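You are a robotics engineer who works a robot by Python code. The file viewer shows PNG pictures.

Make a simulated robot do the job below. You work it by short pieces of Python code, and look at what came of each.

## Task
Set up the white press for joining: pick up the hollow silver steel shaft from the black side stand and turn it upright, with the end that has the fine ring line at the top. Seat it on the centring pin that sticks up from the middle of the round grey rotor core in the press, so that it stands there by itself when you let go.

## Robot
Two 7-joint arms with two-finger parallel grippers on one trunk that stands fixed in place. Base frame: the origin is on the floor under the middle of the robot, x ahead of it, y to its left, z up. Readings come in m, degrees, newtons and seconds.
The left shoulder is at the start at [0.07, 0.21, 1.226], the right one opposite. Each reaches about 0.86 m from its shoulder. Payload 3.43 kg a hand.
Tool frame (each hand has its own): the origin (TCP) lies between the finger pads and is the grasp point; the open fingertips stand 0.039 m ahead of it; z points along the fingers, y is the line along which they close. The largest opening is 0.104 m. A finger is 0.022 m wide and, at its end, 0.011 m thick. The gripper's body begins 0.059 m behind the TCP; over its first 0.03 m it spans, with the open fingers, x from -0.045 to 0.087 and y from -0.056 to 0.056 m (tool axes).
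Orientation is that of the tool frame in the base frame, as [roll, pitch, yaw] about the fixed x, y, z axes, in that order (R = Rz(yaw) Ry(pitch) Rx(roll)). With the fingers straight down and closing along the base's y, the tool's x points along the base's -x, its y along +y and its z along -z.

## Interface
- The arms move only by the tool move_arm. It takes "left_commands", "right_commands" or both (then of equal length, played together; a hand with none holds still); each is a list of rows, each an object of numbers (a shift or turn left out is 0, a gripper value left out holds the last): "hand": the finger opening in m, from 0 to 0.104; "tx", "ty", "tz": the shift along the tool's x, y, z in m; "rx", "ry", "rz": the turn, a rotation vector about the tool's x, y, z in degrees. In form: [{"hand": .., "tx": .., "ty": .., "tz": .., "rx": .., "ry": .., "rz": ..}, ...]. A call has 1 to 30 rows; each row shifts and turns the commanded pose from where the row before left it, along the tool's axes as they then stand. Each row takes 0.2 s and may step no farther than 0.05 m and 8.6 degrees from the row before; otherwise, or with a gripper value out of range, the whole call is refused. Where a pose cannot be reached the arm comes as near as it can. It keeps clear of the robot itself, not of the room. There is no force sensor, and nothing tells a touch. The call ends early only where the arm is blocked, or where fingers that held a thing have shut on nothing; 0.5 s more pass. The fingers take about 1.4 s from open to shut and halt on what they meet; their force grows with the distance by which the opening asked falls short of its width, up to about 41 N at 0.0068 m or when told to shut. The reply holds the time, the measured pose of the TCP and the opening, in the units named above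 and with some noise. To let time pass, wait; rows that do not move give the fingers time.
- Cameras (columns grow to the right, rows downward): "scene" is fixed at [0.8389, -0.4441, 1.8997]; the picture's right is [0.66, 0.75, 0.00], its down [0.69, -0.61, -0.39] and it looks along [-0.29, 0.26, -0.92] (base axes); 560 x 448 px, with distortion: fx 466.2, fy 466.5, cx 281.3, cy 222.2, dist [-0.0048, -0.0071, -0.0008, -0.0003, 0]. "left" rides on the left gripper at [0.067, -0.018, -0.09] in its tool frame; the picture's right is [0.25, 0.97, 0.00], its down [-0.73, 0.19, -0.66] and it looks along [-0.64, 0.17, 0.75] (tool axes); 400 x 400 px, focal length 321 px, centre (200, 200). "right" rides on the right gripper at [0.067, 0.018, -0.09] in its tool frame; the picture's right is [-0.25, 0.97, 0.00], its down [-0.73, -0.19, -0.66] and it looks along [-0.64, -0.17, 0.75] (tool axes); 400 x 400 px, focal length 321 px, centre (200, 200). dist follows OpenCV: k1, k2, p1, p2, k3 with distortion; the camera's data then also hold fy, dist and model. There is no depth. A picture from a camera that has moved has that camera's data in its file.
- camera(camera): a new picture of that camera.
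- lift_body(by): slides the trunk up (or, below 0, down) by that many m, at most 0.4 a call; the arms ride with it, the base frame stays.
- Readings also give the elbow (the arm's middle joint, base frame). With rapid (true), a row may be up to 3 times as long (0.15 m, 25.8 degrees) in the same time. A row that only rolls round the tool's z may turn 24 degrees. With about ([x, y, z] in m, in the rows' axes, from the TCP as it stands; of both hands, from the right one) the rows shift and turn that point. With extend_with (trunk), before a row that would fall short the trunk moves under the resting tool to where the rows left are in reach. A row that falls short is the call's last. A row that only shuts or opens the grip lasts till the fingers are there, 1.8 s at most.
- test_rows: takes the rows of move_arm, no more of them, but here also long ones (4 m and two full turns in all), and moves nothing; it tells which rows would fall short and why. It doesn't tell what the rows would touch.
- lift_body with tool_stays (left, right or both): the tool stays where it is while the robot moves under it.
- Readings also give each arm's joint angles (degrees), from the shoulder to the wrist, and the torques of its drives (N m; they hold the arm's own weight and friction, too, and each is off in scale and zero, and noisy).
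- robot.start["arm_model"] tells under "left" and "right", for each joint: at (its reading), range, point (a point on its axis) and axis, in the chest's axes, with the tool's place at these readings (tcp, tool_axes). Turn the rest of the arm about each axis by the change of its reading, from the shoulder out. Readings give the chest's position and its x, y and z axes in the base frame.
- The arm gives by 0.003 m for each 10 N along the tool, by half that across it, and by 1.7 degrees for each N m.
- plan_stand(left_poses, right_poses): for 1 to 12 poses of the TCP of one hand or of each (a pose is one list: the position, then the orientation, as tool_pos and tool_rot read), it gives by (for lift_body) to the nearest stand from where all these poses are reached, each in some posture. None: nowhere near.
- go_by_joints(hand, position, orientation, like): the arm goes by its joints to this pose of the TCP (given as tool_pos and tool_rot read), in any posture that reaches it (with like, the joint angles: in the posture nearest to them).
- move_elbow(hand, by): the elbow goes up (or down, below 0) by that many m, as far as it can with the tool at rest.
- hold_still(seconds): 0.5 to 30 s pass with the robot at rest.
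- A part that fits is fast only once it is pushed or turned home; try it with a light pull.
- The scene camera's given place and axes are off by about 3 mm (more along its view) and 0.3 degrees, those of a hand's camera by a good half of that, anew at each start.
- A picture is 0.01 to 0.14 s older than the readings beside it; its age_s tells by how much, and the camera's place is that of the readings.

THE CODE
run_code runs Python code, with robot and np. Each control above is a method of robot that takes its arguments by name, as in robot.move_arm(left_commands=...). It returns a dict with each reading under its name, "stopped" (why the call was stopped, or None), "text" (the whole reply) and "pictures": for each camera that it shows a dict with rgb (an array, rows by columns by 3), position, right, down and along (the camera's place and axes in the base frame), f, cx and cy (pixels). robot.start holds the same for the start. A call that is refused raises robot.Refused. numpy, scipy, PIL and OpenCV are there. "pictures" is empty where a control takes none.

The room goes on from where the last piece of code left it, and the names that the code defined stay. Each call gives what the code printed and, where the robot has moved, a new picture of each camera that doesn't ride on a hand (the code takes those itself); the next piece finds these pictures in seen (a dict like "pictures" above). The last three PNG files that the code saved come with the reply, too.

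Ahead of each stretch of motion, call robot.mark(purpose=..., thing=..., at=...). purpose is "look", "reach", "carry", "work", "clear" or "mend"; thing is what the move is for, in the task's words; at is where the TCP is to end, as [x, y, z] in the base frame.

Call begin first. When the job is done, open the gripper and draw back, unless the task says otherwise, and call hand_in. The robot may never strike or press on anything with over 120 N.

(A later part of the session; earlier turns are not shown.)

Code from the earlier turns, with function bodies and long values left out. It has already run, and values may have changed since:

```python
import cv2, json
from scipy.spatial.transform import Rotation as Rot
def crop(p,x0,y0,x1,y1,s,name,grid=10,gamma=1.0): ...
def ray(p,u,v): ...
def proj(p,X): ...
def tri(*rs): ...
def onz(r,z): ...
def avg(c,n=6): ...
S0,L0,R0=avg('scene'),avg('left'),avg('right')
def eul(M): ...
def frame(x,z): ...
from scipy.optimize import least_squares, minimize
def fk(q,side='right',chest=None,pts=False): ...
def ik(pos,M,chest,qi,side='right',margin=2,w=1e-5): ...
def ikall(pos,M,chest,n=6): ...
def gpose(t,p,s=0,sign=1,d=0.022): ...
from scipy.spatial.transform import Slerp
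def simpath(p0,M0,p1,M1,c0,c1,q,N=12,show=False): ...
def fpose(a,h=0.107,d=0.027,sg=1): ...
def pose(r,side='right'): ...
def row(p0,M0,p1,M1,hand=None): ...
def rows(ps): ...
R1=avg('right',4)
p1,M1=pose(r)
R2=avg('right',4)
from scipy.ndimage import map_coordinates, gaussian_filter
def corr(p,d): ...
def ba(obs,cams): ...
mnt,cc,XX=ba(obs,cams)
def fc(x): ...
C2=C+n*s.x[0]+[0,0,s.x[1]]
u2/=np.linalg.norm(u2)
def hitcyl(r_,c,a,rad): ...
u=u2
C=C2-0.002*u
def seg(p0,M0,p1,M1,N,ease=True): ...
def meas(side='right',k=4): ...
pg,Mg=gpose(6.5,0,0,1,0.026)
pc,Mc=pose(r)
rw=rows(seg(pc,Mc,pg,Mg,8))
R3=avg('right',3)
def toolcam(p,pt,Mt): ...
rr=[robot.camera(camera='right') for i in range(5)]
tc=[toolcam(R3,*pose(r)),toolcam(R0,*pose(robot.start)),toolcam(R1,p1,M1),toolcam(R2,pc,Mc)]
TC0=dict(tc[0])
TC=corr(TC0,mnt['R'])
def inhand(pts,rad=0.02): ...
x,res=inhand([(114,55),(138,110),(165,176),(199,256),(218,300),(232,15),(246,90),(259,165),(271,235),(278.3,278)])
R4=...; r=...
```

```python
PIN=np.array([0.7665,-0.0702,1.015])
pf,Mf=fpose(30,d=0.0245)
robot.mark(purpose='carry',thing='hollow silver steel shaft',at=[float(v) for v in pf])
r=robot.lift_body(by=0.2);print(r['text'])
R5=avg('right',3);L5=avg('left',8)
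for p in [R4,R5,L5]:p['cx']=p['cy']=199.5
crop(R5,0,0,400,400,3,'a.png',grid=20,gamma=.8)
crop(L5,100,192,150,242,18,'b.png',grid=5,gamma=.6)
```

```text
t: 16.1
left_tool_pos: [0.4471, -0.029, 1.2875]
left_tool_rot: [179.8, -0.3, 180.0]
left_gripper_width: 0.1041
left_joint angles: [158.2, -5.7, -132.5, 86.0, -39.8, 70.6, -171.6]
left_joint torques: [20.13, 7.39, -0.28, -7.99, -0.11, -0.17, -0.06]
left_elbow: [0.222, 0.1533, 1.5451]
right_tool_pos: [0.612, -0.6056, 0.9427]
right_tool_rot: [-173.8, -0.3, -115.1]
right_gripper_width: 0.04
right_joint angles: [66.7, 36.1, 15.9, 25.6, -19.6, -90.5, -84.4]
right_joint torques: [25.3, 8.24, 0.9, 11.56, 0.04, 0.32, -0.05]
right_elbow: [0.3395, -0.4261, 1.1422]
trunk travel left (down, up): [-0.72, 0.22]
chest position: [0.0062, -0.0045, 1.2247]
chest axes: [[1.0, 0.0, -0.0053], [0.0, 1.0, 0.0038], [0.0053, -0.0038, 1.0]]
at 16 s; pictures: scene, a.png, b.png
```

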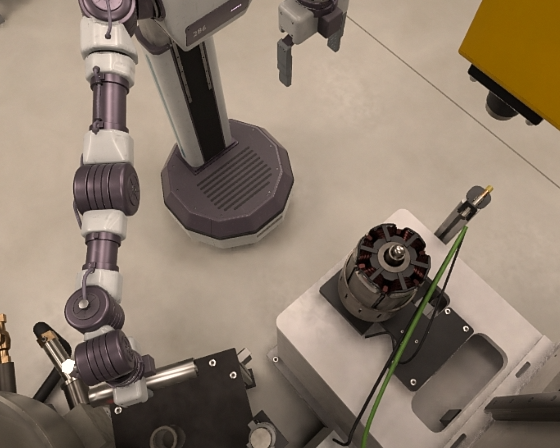

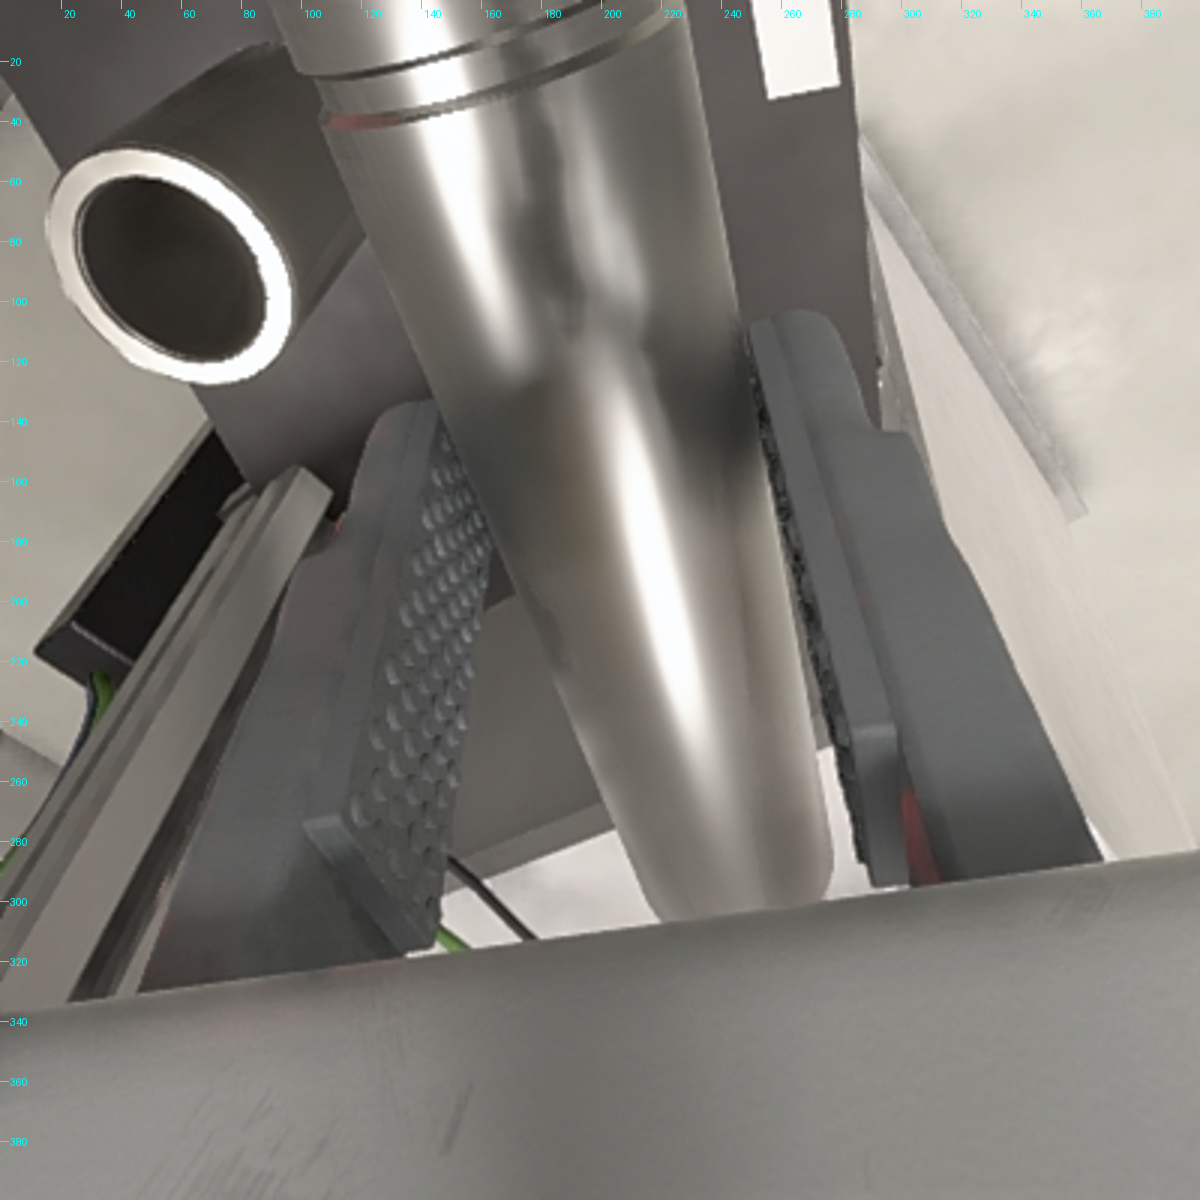

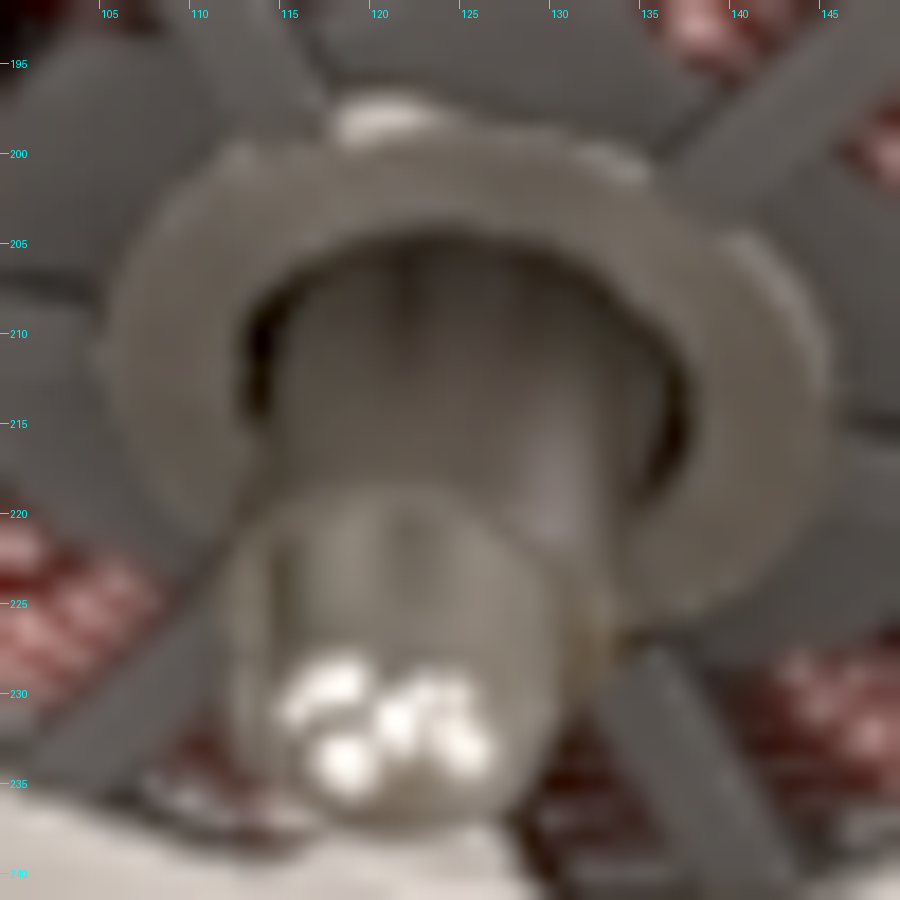

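```python
x,res=inhand([(112,55),(136,114),(165,181),(199,257),(216,298),(230.5,15),(245,90),(258,165),(270,235),(276.7,278)]);print(x,res)
DZ=0.0245
pc,Mc=pose(r);qc=np.array(r['right_joint angles'])
ph,Mf=fpose(45,h=0.106+0.045,d=DZ)
ps=ph+0.056*Mf[:,1]-0.045*Mf[:,2]
def bez(P,s):
    P=np.array(P)
    while len(P)>1:P=P[:-1]*(1-s)+P[1:]*s
    return P[0]
N=28
v=np.minimum(1,np.minimum(np.arange(1,N+1),np.arange(N,0,-1))/5);ss=np.r_[0,np.cumsum(v)]/v.sum();ss[-1]=1
sl=Slerp([0,1],Rot.from_matrix([Mc,Mf]))
path=[(bez([pc,pc+[-0.01,0.14,0.10],ps+[-0.03,-0.14,0],ps],s),sl(s).as_matrix()) for s in ss]
q=qc
for p,M in path[::2]:
    q,e=ik(p,M,1.2247,q,w=1e-4);print(p,p+M@[-0.106,0,DZ],p+M@[0.106,0,DZ],q.round(0),round(e,4))
rw=rows(path)
print(robot.test_rows(right_commands=rw+rows([(ps,Mf),(ph,Mf),(ph-[0,0,.07],Mf)]))['text'])
```

```text
[ 0.0006  0.0232 -0.0014 -0.0302] [-0.7  0.4  0.5 -0.8  0.1 -1.   0.2  0.3  0.4 -0.6]
[ 0.612  -0.6056  0.9427] [ 0.6593 -0.5108  0.9178] [ 0.5694 -0.7028  0.9189] [ 71.  36.  12.  17. -12. -85. -90.] 0.0007
[ 0.6115 -0.5951  0.9502] [ 0.6551 -0.4989  0.9242] [ 0.5747 -0.695   0.9279] [ 62.  34.  20.  35. -18. -93. -88.] 0.0003
[ 0.6122 -0.5701  0.9681] [ 0.6471 -0.4714  0.9386] [ 0.589  -0.6749  0.9505] [  53.   28.   27.   56.  -24. -100.  -91.] 0.0002
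[ 0.6172 -0.5336  0.994 ] [ 0.6401 -0.4336  0.9579] [ 0.6133 -0.642   0.9856] [  49.   21.   33.   74.  -29. -102.  -96.] 0.0001
[ 0.6262 -0.4964  1.0198] [ 0.638  -0.3977  0.9757] [ 0.6405 -0.6042  1.0234] [  47.   14.   37.   85.  -34. -100. -103.] 0.0001
[ 0.6385 -0.4587  1.045 ] [ 0.6407 -0.3639  0.9918] [ 0.6688 -0.5617  1.0626] [  47.    8.   41.   93.  -39.  -97. -111.] 0.0001
[ 0.6532 -0.4206  1.0692] [ 0.648  -0.332   1.0062] [ 0.6964 -0.5149  1.102 ] [  49.    1.   45.   98.  -45.  -93. -120.] 0.0001
[ 0.6695 -0.3823  1.0918] [ 0.6594 -0.3021  1.019 ] [ 0.722  -0.4644  1.1401] [  52.   -5.   51.   99.  -52.  -88. -128.] 0.0002
[ 0.6866 -0.344   1.1124] [ 0.6744 -0.2737  1.0302] [ 0.744  -0.4112  1.1757] [  56.  -10.   58.   98.  -62.  -83. -136.] 0.0002
[ 0.7038 -0.3059  1.1303] [ 0.6923 -0.2465  1.0399] [ 0.7616 -0.3563  1.2075] [  59.  -11.   62.   94.  -74.  -77. -139.] 0.0002
[ 0.7202 -0.2681  1.1452] [ 0.7123 -0.2202  1.0478] [ 0.7739 -0.3007  1.234 ] [  60.  -11.   62.   88.  -80.  -70. -144.] 0.0001
[ 0.7351 -0.2309  1.1564] [ 0.7334 -0.1942  1.054 ] [ 0.7803 -0.2456  1.2543] [  61.   -9.   60.   80.  -82.  -63. -152.] 0.0001
[ 0.7476 -0.1945  1.1635] [ 0.7545 -0.1681  1.0582] [ 0.7805 -0.1922  1.2672] [  61.   -6.   55.   70.  -82.  -54. -161.] 0.0001
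[ 0.7545 -0.1695  1.1658] [ 0.7686 -0.1496  1.0597] [ 0.7768 -0.1564  1.2715] [  63.   -4.   52.   61.  -82.  -49. -170.] 0.0001
[ 0.757  -0.1589  1.166 ] [ 0.7743 -0.1416  1.06  ] [ 0.7743 -0.1416  1.272 ] [  62.   -0.   43.   57.  -80.  -41. -170.] 0.0002
every row is in reach
at 16 s; pictures: scene
```

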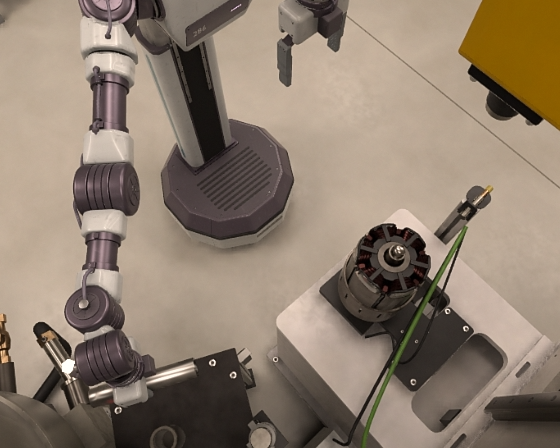

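```python
r=robot.move_arm(right_commands=rw);print(r['text']);print(ps,eul(Mf))
def shots(k=6):
    o=[avg(c,k) for c in ['scene','left','right']]
    for p in o[1:]:p['cx']=p['cy']=199.5
    return o
S6,L6,R6=shots();r6=r
print(pose(r))
crop(R6,0,0,400,400,3,'a.png',grid=20,gamma=.8)
crop(L6,0,120,240,320,5,'b.png',grid=20,gamma=.8)
crop(S6,300,170,460,330,6,'c.png',grid=10,gamma=.8)
```

```text
t: 22.6
left_tool_pos: [0.4456, -0.0281, 1.2888]
left_tool_rot: [179.9, -0.3, 180.0]
left_gripper_width: 0.1041
left_joint angles: [158.2, -5.9, -132.2, 86.0, -39.8, 70.6, -171.4]
left_joint torques: [19.7, 7.41, -0.55, -7.13, -0.01, -0.1, -0.03]
left_elbow: [0.2196, 0.148, 1.5431]
right_tool_pos: [0.753, -0.1583, 1.1688]
right_tool_rot: [112.5, -89.8, 112.2]
right_gripper_width: 0.04
right_joint angles: [57.2, 5.5, 26.6, 65.2, -75.2, -28.3, -158.4]
right_joint torques: [28.74, 0.92, 1.14, 9.93, 1.82, 3.19, -0.11]
right_elbow: [0.3817, -0.2581, 1.0539]
right joints allow a turn about the tool's z of: [340.0, -100.0]
trunk travel left (down, up): [-0.72, 0.22]
chest position: [0.0062, -0.0018, 1.2262]
chest axes: [[1.0, 0.0, -0.0057], [0.0, 1.0, 0.0014], [0.0057, -0.0014, 1.0]]
solution.py:74: UserWarning: Gimbal lock detected. Setting third angle to zero since it is not possible to uniquely determine all angles.
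[ 0.757  -0.1589  1.166 ] [-135.  -90.    0.]
(array([ 0.753 , -0.1583,  1.1688]), array([[-0.0013,  0.7034,  0.7108],
       [ 0.0032, -0.7108,  0.7034],
       [ 1.    ,  0.0032, -0.0013]]))
at 23 s; pictures: scene, a.png, b.png, c.png
```

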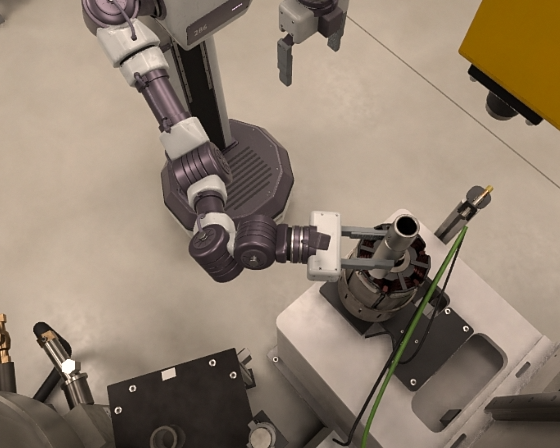

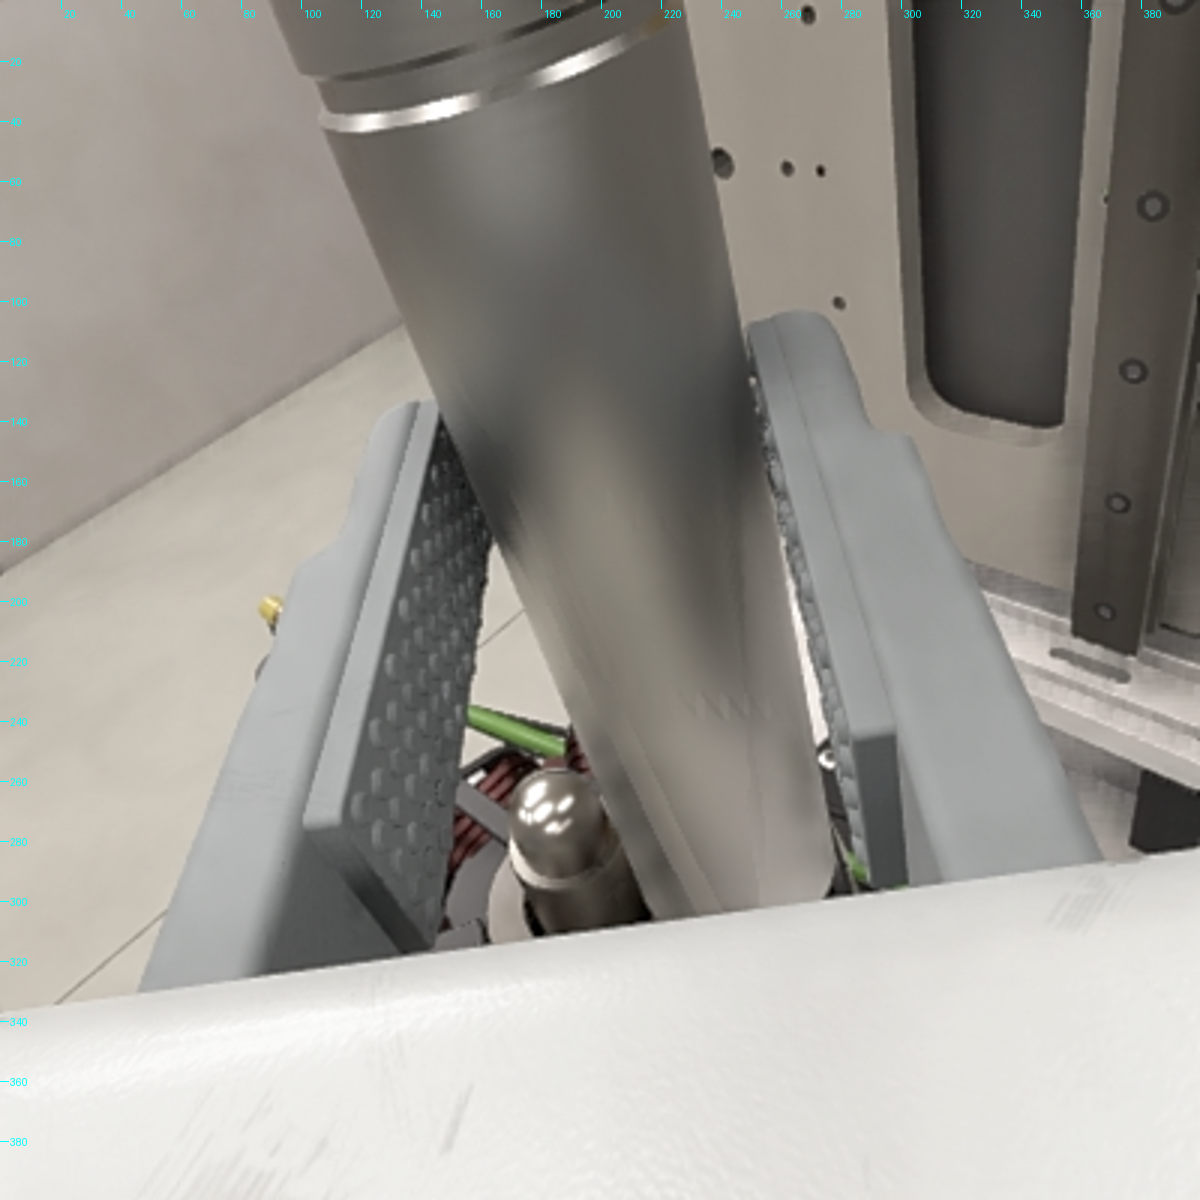

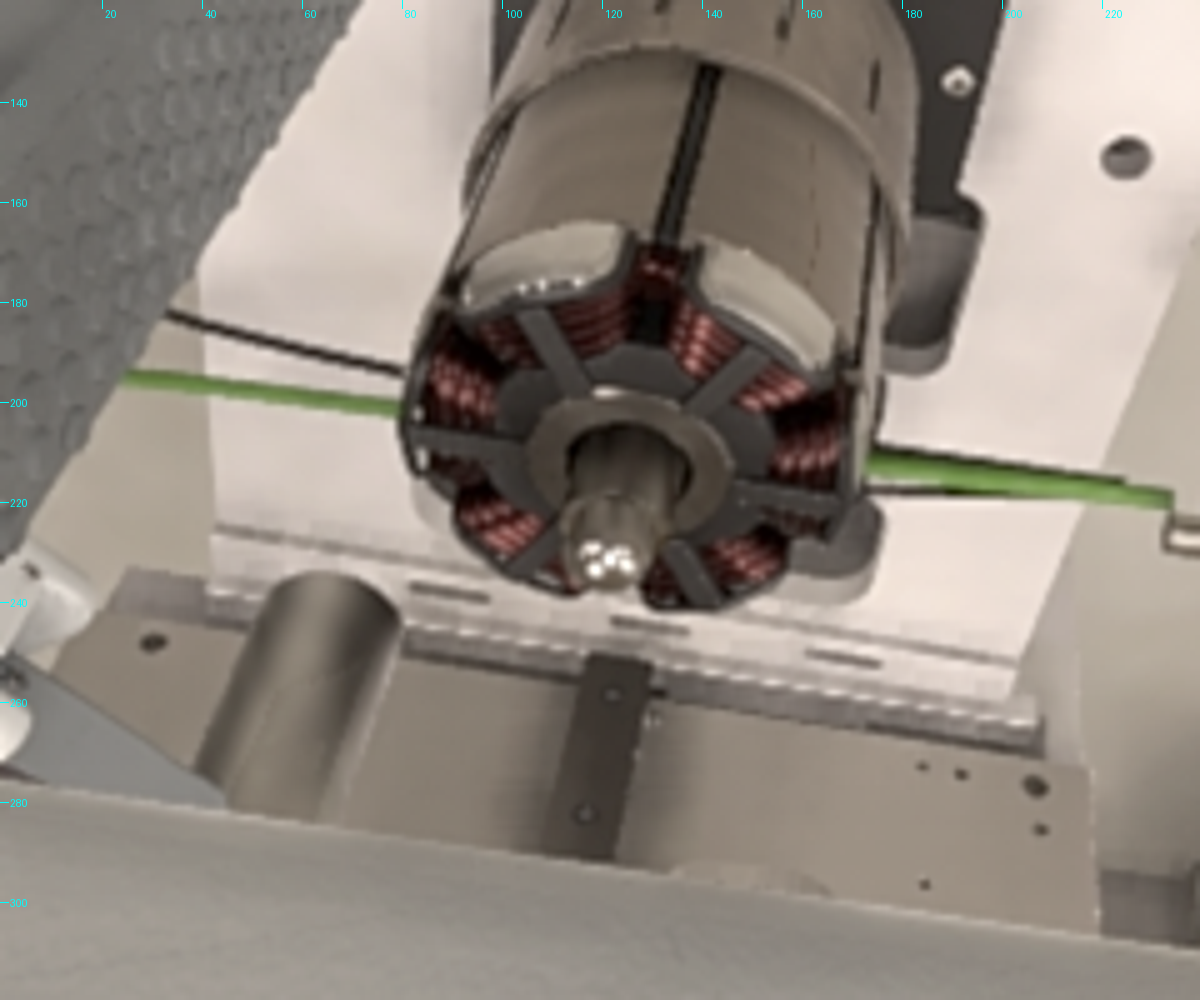

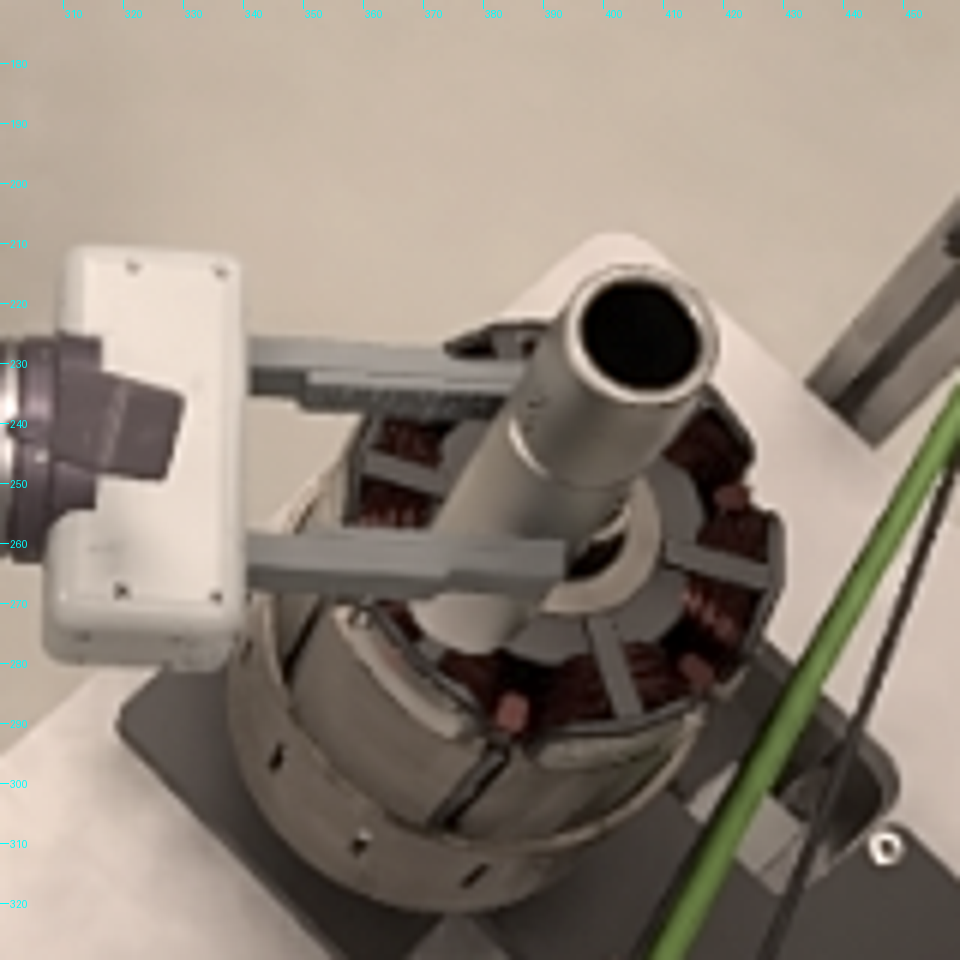

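```python
crop(R6,155,245,225,315,14,'a.png',grid=5,gamma=.7)
crop(L6,30,220,100,290,14,'b.png',grid=5,gamma=.8)
crop(S6,355,208,430,283,14,'c.png',grid=5,gamma=.8)
```

```text
at 23 s; pictures: a.png, b.png, c.png
```

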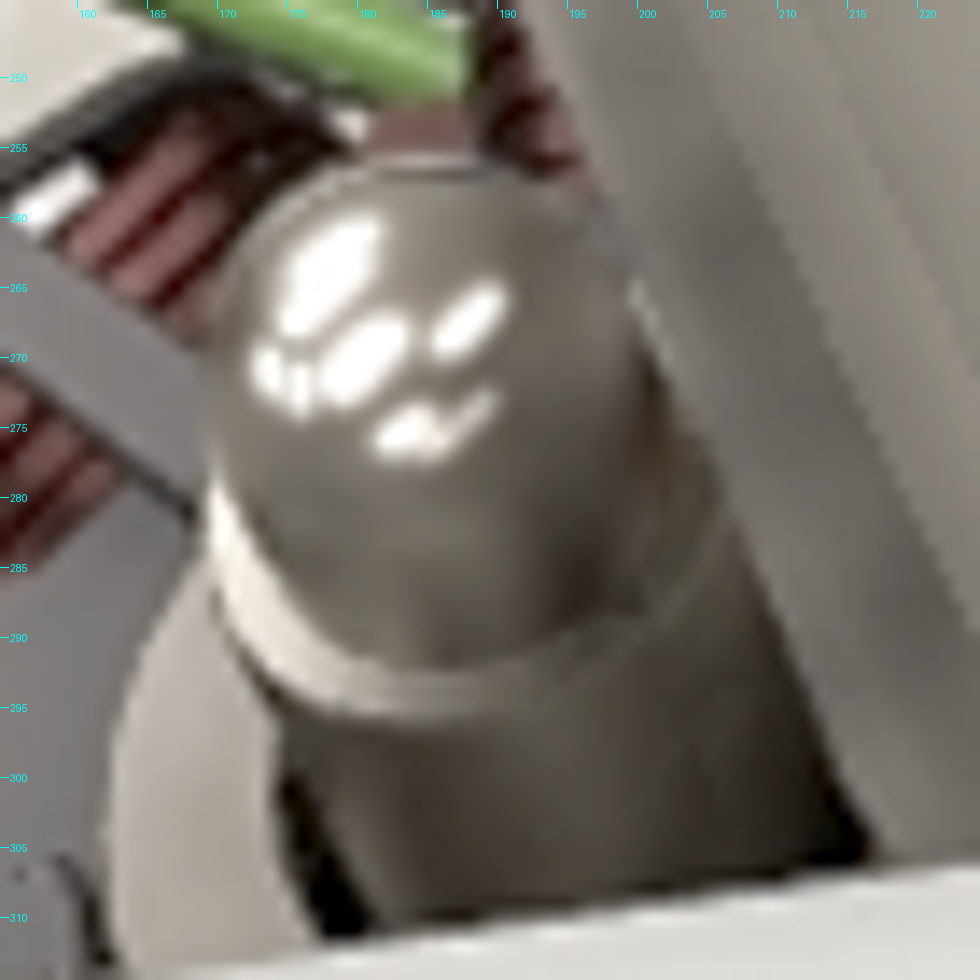

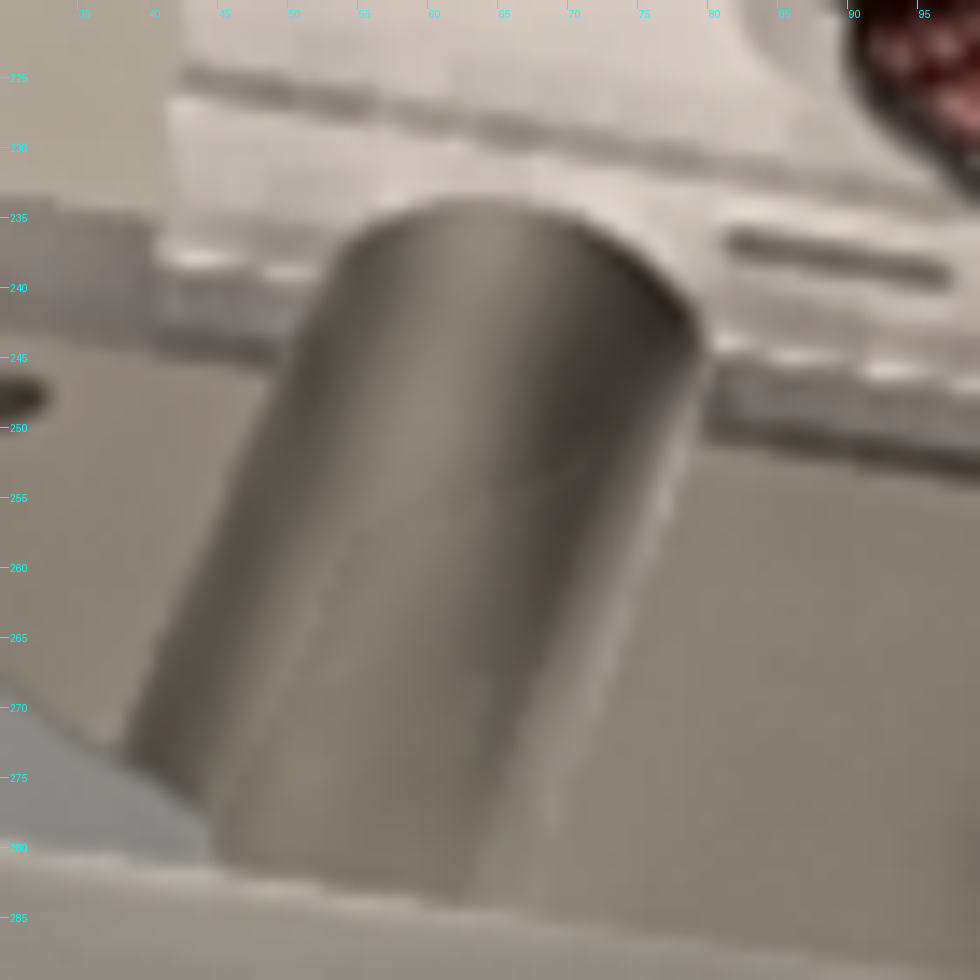

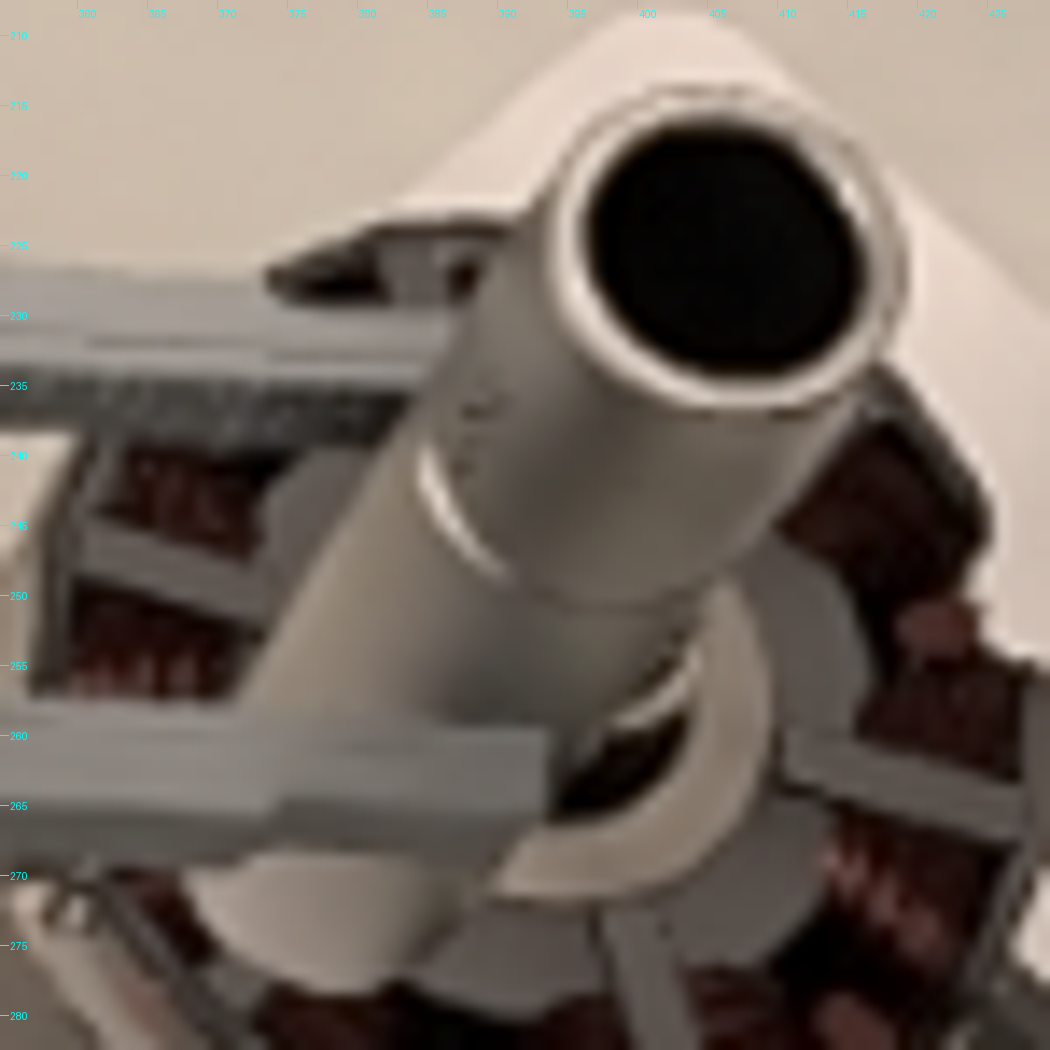

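```python
O=[]
def add(c,k,l):
    for uv in l:O.append((c,k,uv))
add('R','sh',[(169.2,282),(170.5,288.5),(174,292.8),(179,295.2),(185,295.8),(191,295),(197,292.5),(203,287.5),(206.3,281)])
add('R','pb',[(175,288.3),(179,291.3),(185,292.3),(192,291.3),(198,288.3)])
add('R','dome',[(170,264.5),(174,259),(179,256.2),(185,255.4),(191,256.8),(169.2,270)])
add('R','ro',[(168.5,285),(164.5,291),(162.3,299),(161.8,305),(163.3,312)])
add('R','ri',[(174.3,297),(173.8,302),(175,307),(177,311)])
add('R','sil',[(112,55),(136,114),(165,181),(198,257),(216,298),(230.7,15),(244.6,90),(257.8,165),(269.5,235),(276.7,278)])
add('R','bot',[(277,290),(274,298),(221,305.5)])
add('L','bot',[(54,237),(58,234.6),(63,233.6),(68,234.2),(73,236.2),(77,239.2),(79.6,243)])
add('L','sil',[(51.8,240.5),(45.3,255),(38.3,271.5),(78.2,254),(73.5,267)])
add('L','ro',[(105.2,210),(107.3,204),(112,199.6),(127,197.7),(135,199.6),(142,204.5),(145.6,211),(145.4,218),(141.5,223.6),(136,226.3),(107.5,217.5),(110.5,221)])
add('L','ri',[(112.9,211),(115,206.5),(119,204.2),(124,203.6),(130,204.6),(135,207.6),(138.2,213),(137.5,218)])
add('L','sh',[(120,217.6),(126,218.3),(115,219.2),(111.8,225),(133.7,226)])
add('L','dome',[(121,237.6),(117,236.5),(126,236.5),(129.8,231)])
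add('S','ro',[(377.2,256),(379,248.5),(384,243.6),(392,241.3),(407.5,249.5),(409.7,258),(407.5,265.7),(402,270.4),(394,271.8),(386,269.7),(380,264.5)])
add('S','ri',[(383.2,256),(384.6,250.5),(387.5,247.7),(385,261.5),(389,265),(394,266.3),(400,264.8),(403.3,260.5)])
add('S','sh',[(388.4,251),(389.5,247),(392,244.6),(390,256),(393,258.8),(397,259.7),(401,258.9),(404,256)])
add('S','bot',[(367.5,270.5),(369.5,274.3),(373,277.2),(378,278.4),(382.5,277.4),(385.5,274.8)])
add('S','sil',[(371.3,256.5),(375,250.3),(383,237.8),(388.8,227),(414.3,238.3),(410.3,244.3),(403,253)])
add('S','top',[(396.1,224),(398,219.2),(402,216.4),(406,216),(411,217.7),(415,222),(416.4,227),(414.8,231.5),(411,234),(406,234.5),(401,232.7),(397.4,229)])
CS={'S':corr(S6,mnt['S']),'L':corr(L6,mnt['L']),'R':corr(R6,mnt['R'])}
nm=['px','py','zr','ro','ri','zs','rs','zd','rp','bx','by','bz','ax','ay','rad','len','rt']
g0=np.array([.7665,-.0702,.9866,.0335,.021,1.017,.0165,1.026,.0135,.77,-.141,1.062,0,0,.02,.212,.014])
th=np.linspace(0,2*np.pi,73)
def circ(c,a,r_):
    e1=np.cross(a,[0,1,0]);e1/=np.linalg.norm(e1);e2=np.cross(a,e1)
    return np.array(c)+r_*(np.outer(np.cos(th),e1)+np.outer(np.sin(th),e2))
def model(g):
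    px,py,zr,ro,ri,zs,rs_,zd,rp,bx,by,bz,ax,ay,rad,ln,rt=g
    a=np.array([ax,ay,1]);a/=np.linalg.norm(a);b=np.array([bx,by,bz]);Z=np.array([0,0,1.])
    return dict(ro=([px,py,zr],Z,ro),ri=([px,py,zr],Z,ri),sh=([px,py,zs],Z,rs_),pb=([px,py,zs],Z,rp),dome=([px,py,zd],Z,rp),bot=(b,a,rad),sil=(b,a,rad),top=(b+a*ln,a,rt))
def resid(cam,k,uv,m):
    o,d=ray(cam,*uv);c,a,r_=m[k];c=np.array(c);sc=cam['f']/np.linalg.norm(c-o)
    if k=='dome':return (np.linalg.norm(np.cross(c-o,d))-r_)*sc
    if k=='sil':
        w=np.cross(d,a);w/=np.linalg.norm(w);return (abs((c-o)@w)-r_)*sc
    X=o+d*((c-o)@a)/(d@a);e=X-c;rr_=np.linalg.norm(e);e/=rr_;w=np.cross(d,np.cross(a,e));w/=np.linalg.norm(w)
    return (rr_-r_)*abs(e@w)*sc
pri=np.array([.002]*3+[.15]*3+[.002]*3+[.2]*3+[.002]*3+[.2]*3)
def jf(x):
    m=model(x[:17]);cs={c:corr(CS[c],x[17+6*i:23+6*i]) for i,c in enumerate('SLR')}
    return np.r_[[resid(cs[c],k,uv,m)/0.35 for c,k,uv in O],x[17:]/pri]
s=least_squares(jf,np.r_[g0,np.zeros(18)],x_scale='jac',loss='soft_l1')
cov=np.linalg.inv(s.jac.T@s.jac)
for i,k in enumerate(nm):print(k,round(s.x[i],4),round(cov[i,i]**.5,4))
print(s.x[17:].reshape(3,6),s.cost)
for i,j in [(0,9),(1,10),(5,11)]:print('d',s.x[i]-s.x[j],(cov[i,i]+cov[j,j]-2*cov[i,j])**.5)
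print([(o,round(e*.35,1)) for o,e in zip(O,s.fun) if abs(e)>1.5])
g6=s.x[:17].copy();d6={c:s.x[17+6*i:23+6*i] for i,c in enumerate('SLR')};C6={c:corr(CS[c],d6[c]) for c in 'SLR'}
print('axis in tool',pose(r6)[1].T@model(g6)['bot'][1],'bottom in tool',pose(r6)[1].T@(g6[9:12]-pose(r6)[0]))
```

```text
px 0.7685 0.0021
py -0.0697 0.0018
zr 0.9834 0.0031
ro 0.0338 0.0002
ri 0.0217 0.0002
zs 1.012 0.0029
rs 0.017 0.0002
zd 1.0216 0.0028
rp 0.0137 0.0003
bx 0.7711 0.002
by -0.1415 0.0017
bz 1.0647 0.0025
ax -0.0006 0.0032
ay 0.0017 0.0054
rad 0.0201 0.0002
len 0.2109 0.0028
rt 0.0146 0.0002
[[ 0.0003  0.0005 -0.0003 -0.1607  0.0276 -0.0213]
 [-0.0004  0.0007  0.      0.0379  0.0206  0.0409]
 [-0.0012  0.001   0.0001 -0.0782 -0.1042  0.2483]] 33.67511897506546
d -0.002591484089214169 0.0003887773678765146
d 0.07184681670606233 0.0005226617308009588
d -0.0527369655911436 0.000777358607553731
[(('R', 'pb', (198, 288.3)), np.float64(0.6)), (('R', 'ro', (168.5, 285)), np.float64(-0.6)), (('R', 'sil', (136, 114)), np.float64(0.6)), (('R', 'sil', (216, 298)), np.float64(-0.7)), (('R', 'sil', (276.7, 278)), np.float64(-0.6)), (('L', 'bot', (79.6, 243)), np.float64(-0.5)), (('L', 'ro', (135, 199.6)), np.float64(0.7)), (('L', 'ro', (142, 204.5)), np.float64(0.6)), (('S', 'bot', (385.5, 274.8)), np.float64(-0.6))]
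axis in tool [ 1.      0.0015 -0.0006] bottom in tool [-0.1041  0.0005  0.0248]
at 23 s; pictures: none, as the robot has not moved
```

```python
pc,Mc=pose(r)
dl=np.array([-0.0026,0.0718,-0.022])
ss=0.5-0.5*np.cos(np.pi*np.linspace(0,1,8))
path=[(pc+bez([[0,0,0],[dl[0],dl[1]*.9,-0.003],dl],s_),Mc) for s_ in ss]
r=robot.move_arm(right_commands=rows(path));print(r['text']);r7=r
print(pose(r)[0]-pc,pose(r)[1])
S7,L7,R7=shots()
crop(L7,85,190,165,270,13,'b.png',grid=5,gamma=.8)
crop(S7,370,180,460,280,11,'c.png',grid=5,gamma=.8)
crop(R7,0,0,400,400,2,'a.png',grid=20,gamma=.8)
```

```text
t: 24.4
left_tool_pos: [0.4455, -0.028, 1.2887]
left_tool_rot: [179.9, -0.3, 180.0]
left_gripper_width: 0.1041
left_joint angles: [158.2, -6.0, -132.3, 85.8, -39.8, 70.7, -171.4]
left_joint torques: [19.29, 7.87, -0.34, -7.26, -0.01, -0.13, -0.11]
left_elbow: [0.2196, 0.1513, 1.5444]
right_tool_pos: [0.7506, -0.0882, 1.1464]
right_tool_rot: [103.2, -89.9, 122.1]
right_gripper_width: 0.04
right_joint angles: [51.6, 3.4, 12.2, 71.8, -63.0, -23.3, -155.3]
right_joint torques: [27.91, -0.3, 2.23, 10.78, 1.97, 2.99, -0.03]
right_elbow: [0.3656, -0.2356, 1.027]
right joints allow a turn about the tool's z of: [360.0, -100.0]
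trunk travel left (down, up): [-0.72, 0.22]
chest position: [0.0062, -0.0013, 1.2257]
chest axes: [[1.0, 0.0, -0.0057], [0.0, 1.0, 0.0009], [0.0057, -0.0009, 1.0]]
[-0.0024  0.0701 -0.0224] [[-0.0009  0.7108  0.7034]
 [ 0.0015 -0.7034  0.7108]
 [ 1.      0.0017 -0.0004]]
at 24 s; pictures: scene, b.png, c.png, a.png
```

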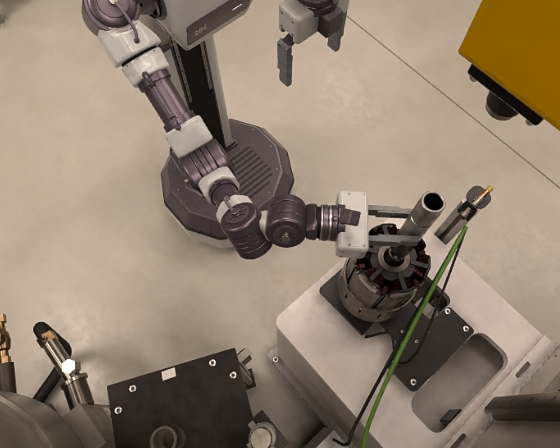

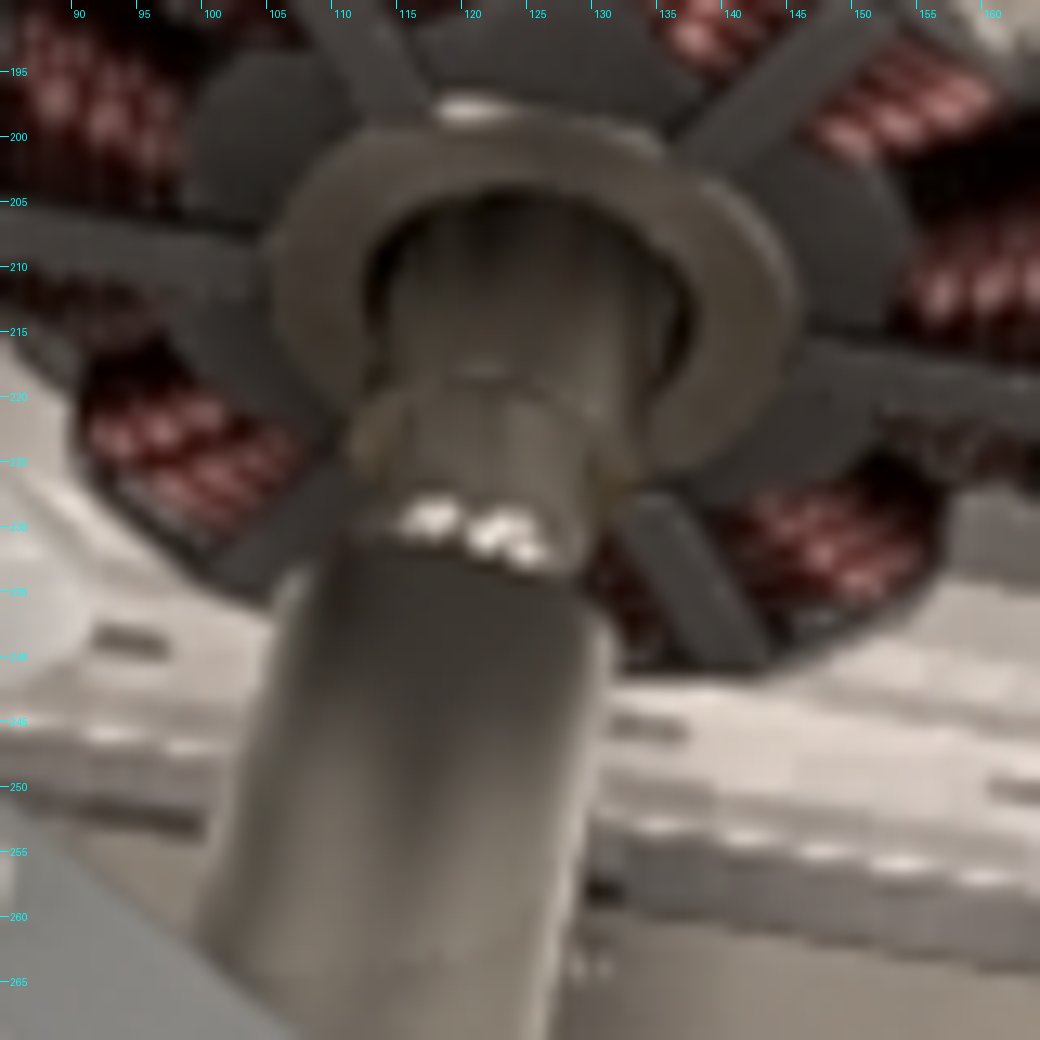

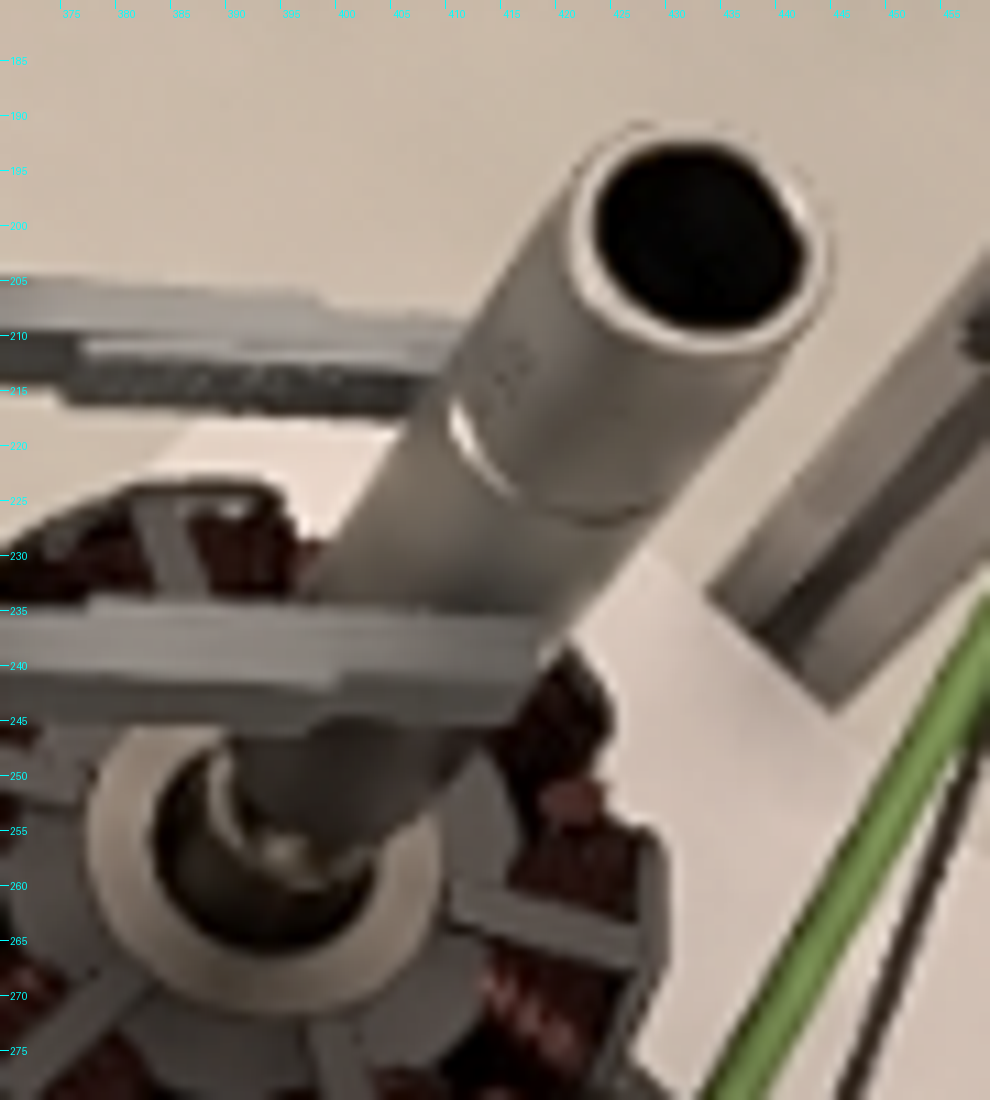

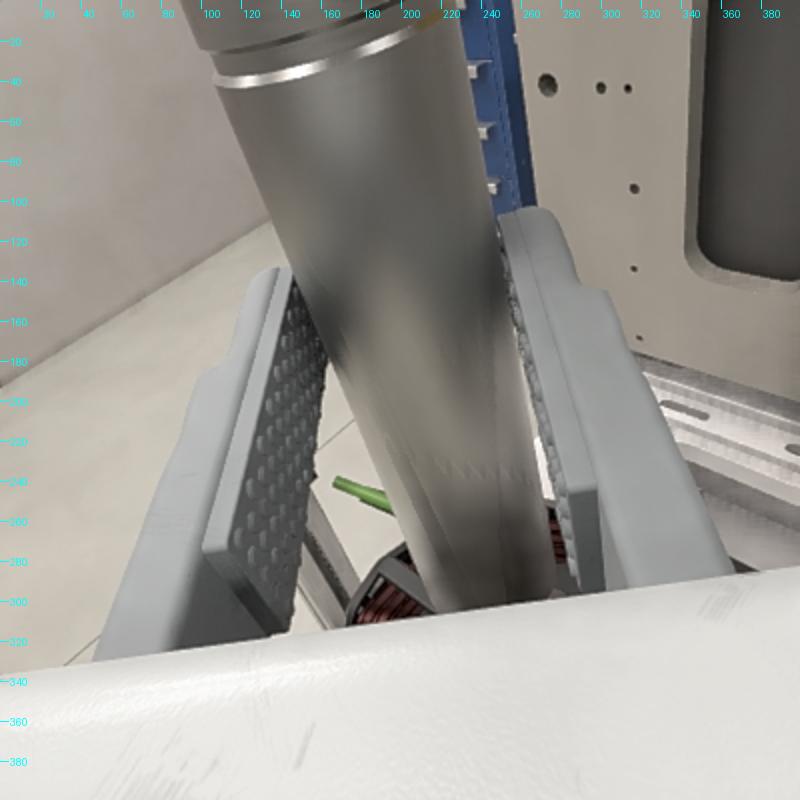

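```python
def shift(pa,pb,box):
    x0,y0,x1,y1=box
    a=cv2.cvtColor(pa['rgb'],cv2.COLOR_RGB2GRAY).astype(np.float32)[y0:y1,x0:x1];b=cv2.cvtColor(pb['rgb'],cv2.COLOR_RGB2GRAY).astype(np.float32)[y0:y1,x0:x1]
    return cv2.findTransformECC(a,b,np.eye(2,3,dtype=np.float32),cv2.MOTION_TRANSLATION,(3,200,1e-6),None,3)[1][:,2]
bx=(85,160,180,205)
print(shift(L0,L6,bx),shift(L0,L7,bx),shift(S0,S7,(335,270,440,325)))
sh7=shift(L0,L7,bx)
O6=list(O);O=[]
add('L','sil',[np.array(p)-sh7 for p in [(105,238),(100.4,252),(131.5,242),(129.5,258),(127.5,267)]])
add('L','bot',[np.array(p)-sh7 for p in [(116,231.4),(121,232),(126,233.4),(130.5,237.3),(107,233.6)]])
add('S','bot',[(390.3,248.5),(392,252.8),(395,255.3),(399,256.7),(404,255.8),(407.5,253)])
add('S','sil',[(399.5,227.3),(405,219),(412,208.4),(422.5,234),(429,225.8),(436,217),(411,248.5)])
# top bore from the picture
def bore(p,c,rr_=13):
    g=cv2.cvtColor(p['rgb'],cv2.COLOR_RGB2GRAY).astype(float);out=[]
    for a in np.linspace(0,2*np.pi,16,endpoint=False):
        t=np.linspace(4,rr_,100);v=map_coordinates(g,[c[1]+t*np.sin(a),c[0]+t*np.cos(a)],order=1)
        i=np.argmax(v>75);out.append((c[0]+t[i]*np.cos(a),c[1]+t[i]*np.sin(a)))
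    return out
print(cv2.fitEllipse(np.float32(bore(S6,(406,225)))),cv2.fitEllipse(np.float32([o[2] for o in O6 if o[1]=='top'])))
add('S','top',bore(S7,(433,201)))
def f7(x):
    g=g6.copy();g[9:14]=x;m=model(g)
    return np.r_[[resid(C6[c],k,uv,m)/0.35 for c,k,uv in O],(x[3:]-[-0.0004,0.0005])/0.004]
s=least_squares(f7,np.r_[g6[9:12]+dl,0,0],x_scale='jac',loss='soft_l1')
print(s.x,'to pin',g6[[0,1,5]]-s.x[:3],np.round(s.fun*.35,1))
print('by camera pose',R7['position']-R6['position'])
for Rk in (R6,R7):
    Mk=np.stack([Rk[k] for k in ['right','down','along']],1)@np.stack([TC0[k] for k in ['right','down','along']],1).T
    print(Rk['position']+Mk@(np.array([-0.104,0,0.0248])-TC0['position']),Mk[:,0])
```

```text
[-0.3667 -0.0174] [-0.4374 -0.0066] [ 0.0029 -0.0038]
((406.3255310058594, 225.501953125), (17.867664337158203, 20.944948196411133), 123.8270034790039) ((406.235107421875, 225.34756469726562), (17.964534759521484, 20.894975662231445), 118.36981201171875)
[ 0.7677 -0.0703  1.0445  0.0038 -0.0043] to pin [ 0.0009  0.0006 -0.0325] [-0.2  0.1  0.2  1.4  1.3 -0.7 -0.7 -0.1  0.1  0.  -0.1  0.6  0.7  0.7
  0.1 -0.5  0.2  0.1  0.  -0.7 -0.8 -0.8 -0.6 -0.1  0.4  0.3  0.1  0.
 -0.1 -0.1 -0.2 -0.2  0.  -0.1 -0.1 -0.1 -0.  -0.4 -0.8  0.4 -0.4]
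by camera pose [-0.0008  0.0708 -0.0213]
[ 0.7726 -0.1418  1.0644] [0.0003 0.0029 0.9999]
[ 0.771  -0.07    1.0433] [0.0006 0.0003 1.    ]
at 24 s; pictures: none, as the robot has not moved
```

```python
pc,Mc=pose(r)
dl=np.array([0.0004,0.0008,-0.0315])
ss=np.array([0,.08,.2,.35,.5,.64,.77,.88,.96,1])
path=[(pc+np.r_[dl[:2]*min(1,s_*5),dl[2]*s_],Mc) for s_ in ss]
robot.mark(purpose='carry',thing='hollow silver steel shaft',at=[float(v) for v in pc+dl])
r=robot.move_arm(right_commands=rows(path));print(r['text']);r8=r
print(pose(r)[0]-pc,pose(r)[1])
S8,L8,R8=shots()
print('slip',shift(R7,R8,(110,5,225,60)))
crop(L8,85,190,165,270,13,'b.png',grid=5,gamma=.7)
crop(S8,370,180,460,280,11,'c.png',grid=5,gamma=.7)
crop(R8,0,0,400,400,2,'a.png',grid=20,gamma=.8)
```

```text
t: 26.6
left_tool_pos: [0.446, -0.0283, 1.2881]
left_tool_rot: [179.9, -0.2, 180.0]
left_gripper_width: 0.1041
left_joint angles: [158.1, -6.0, -132.3, 85.8, -39.8, 70.6, -171.4]
left_joint torques: [19.2, 7.49, -0.92, -8.07, 0.06, -0.12, -0.13]
left_elbow: [0.2199, 0.1518, 1.5441]
right_tool_pos: [0.7517, -0.085, 1.1194]
right_tool_rot: [30.3, -89.3, -165.1]
right_gripper_width: 0.04
right_joint angles: [48.6, 5.0, 8.4, 70.6, -58.9, -18.2, -157.4]
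right_joint torques: [21.68, 0.68, 1.14, 7.3, 0.86, 1.44, -0.07]
right_elbow: [0.3565, -0.2432, 1.0176]
right joints allow a turn about the tool's z of: [280.0, -100.0]
trunk travel left (down, up): [-0.72, 0.22]
chest position: [0.0055, -0.0014, 1.2256]
chest axes: [[1.0, -0.0002, -0.0043], [0.0002, 1.0, 0.0013], [0.0043, -0.0013, 1.0]]
[ 0.0011  0.0032 -0.027 ] [[-0.0118  0.7095  0.7046]
 [-0.0031 -0.7046  0.7096]
 [ 0.9999  0.0062  0.0105]]
slip [ 0.226  -0.2052]
at 27 s; pictures: scene, b.png, c.png, a.png
```

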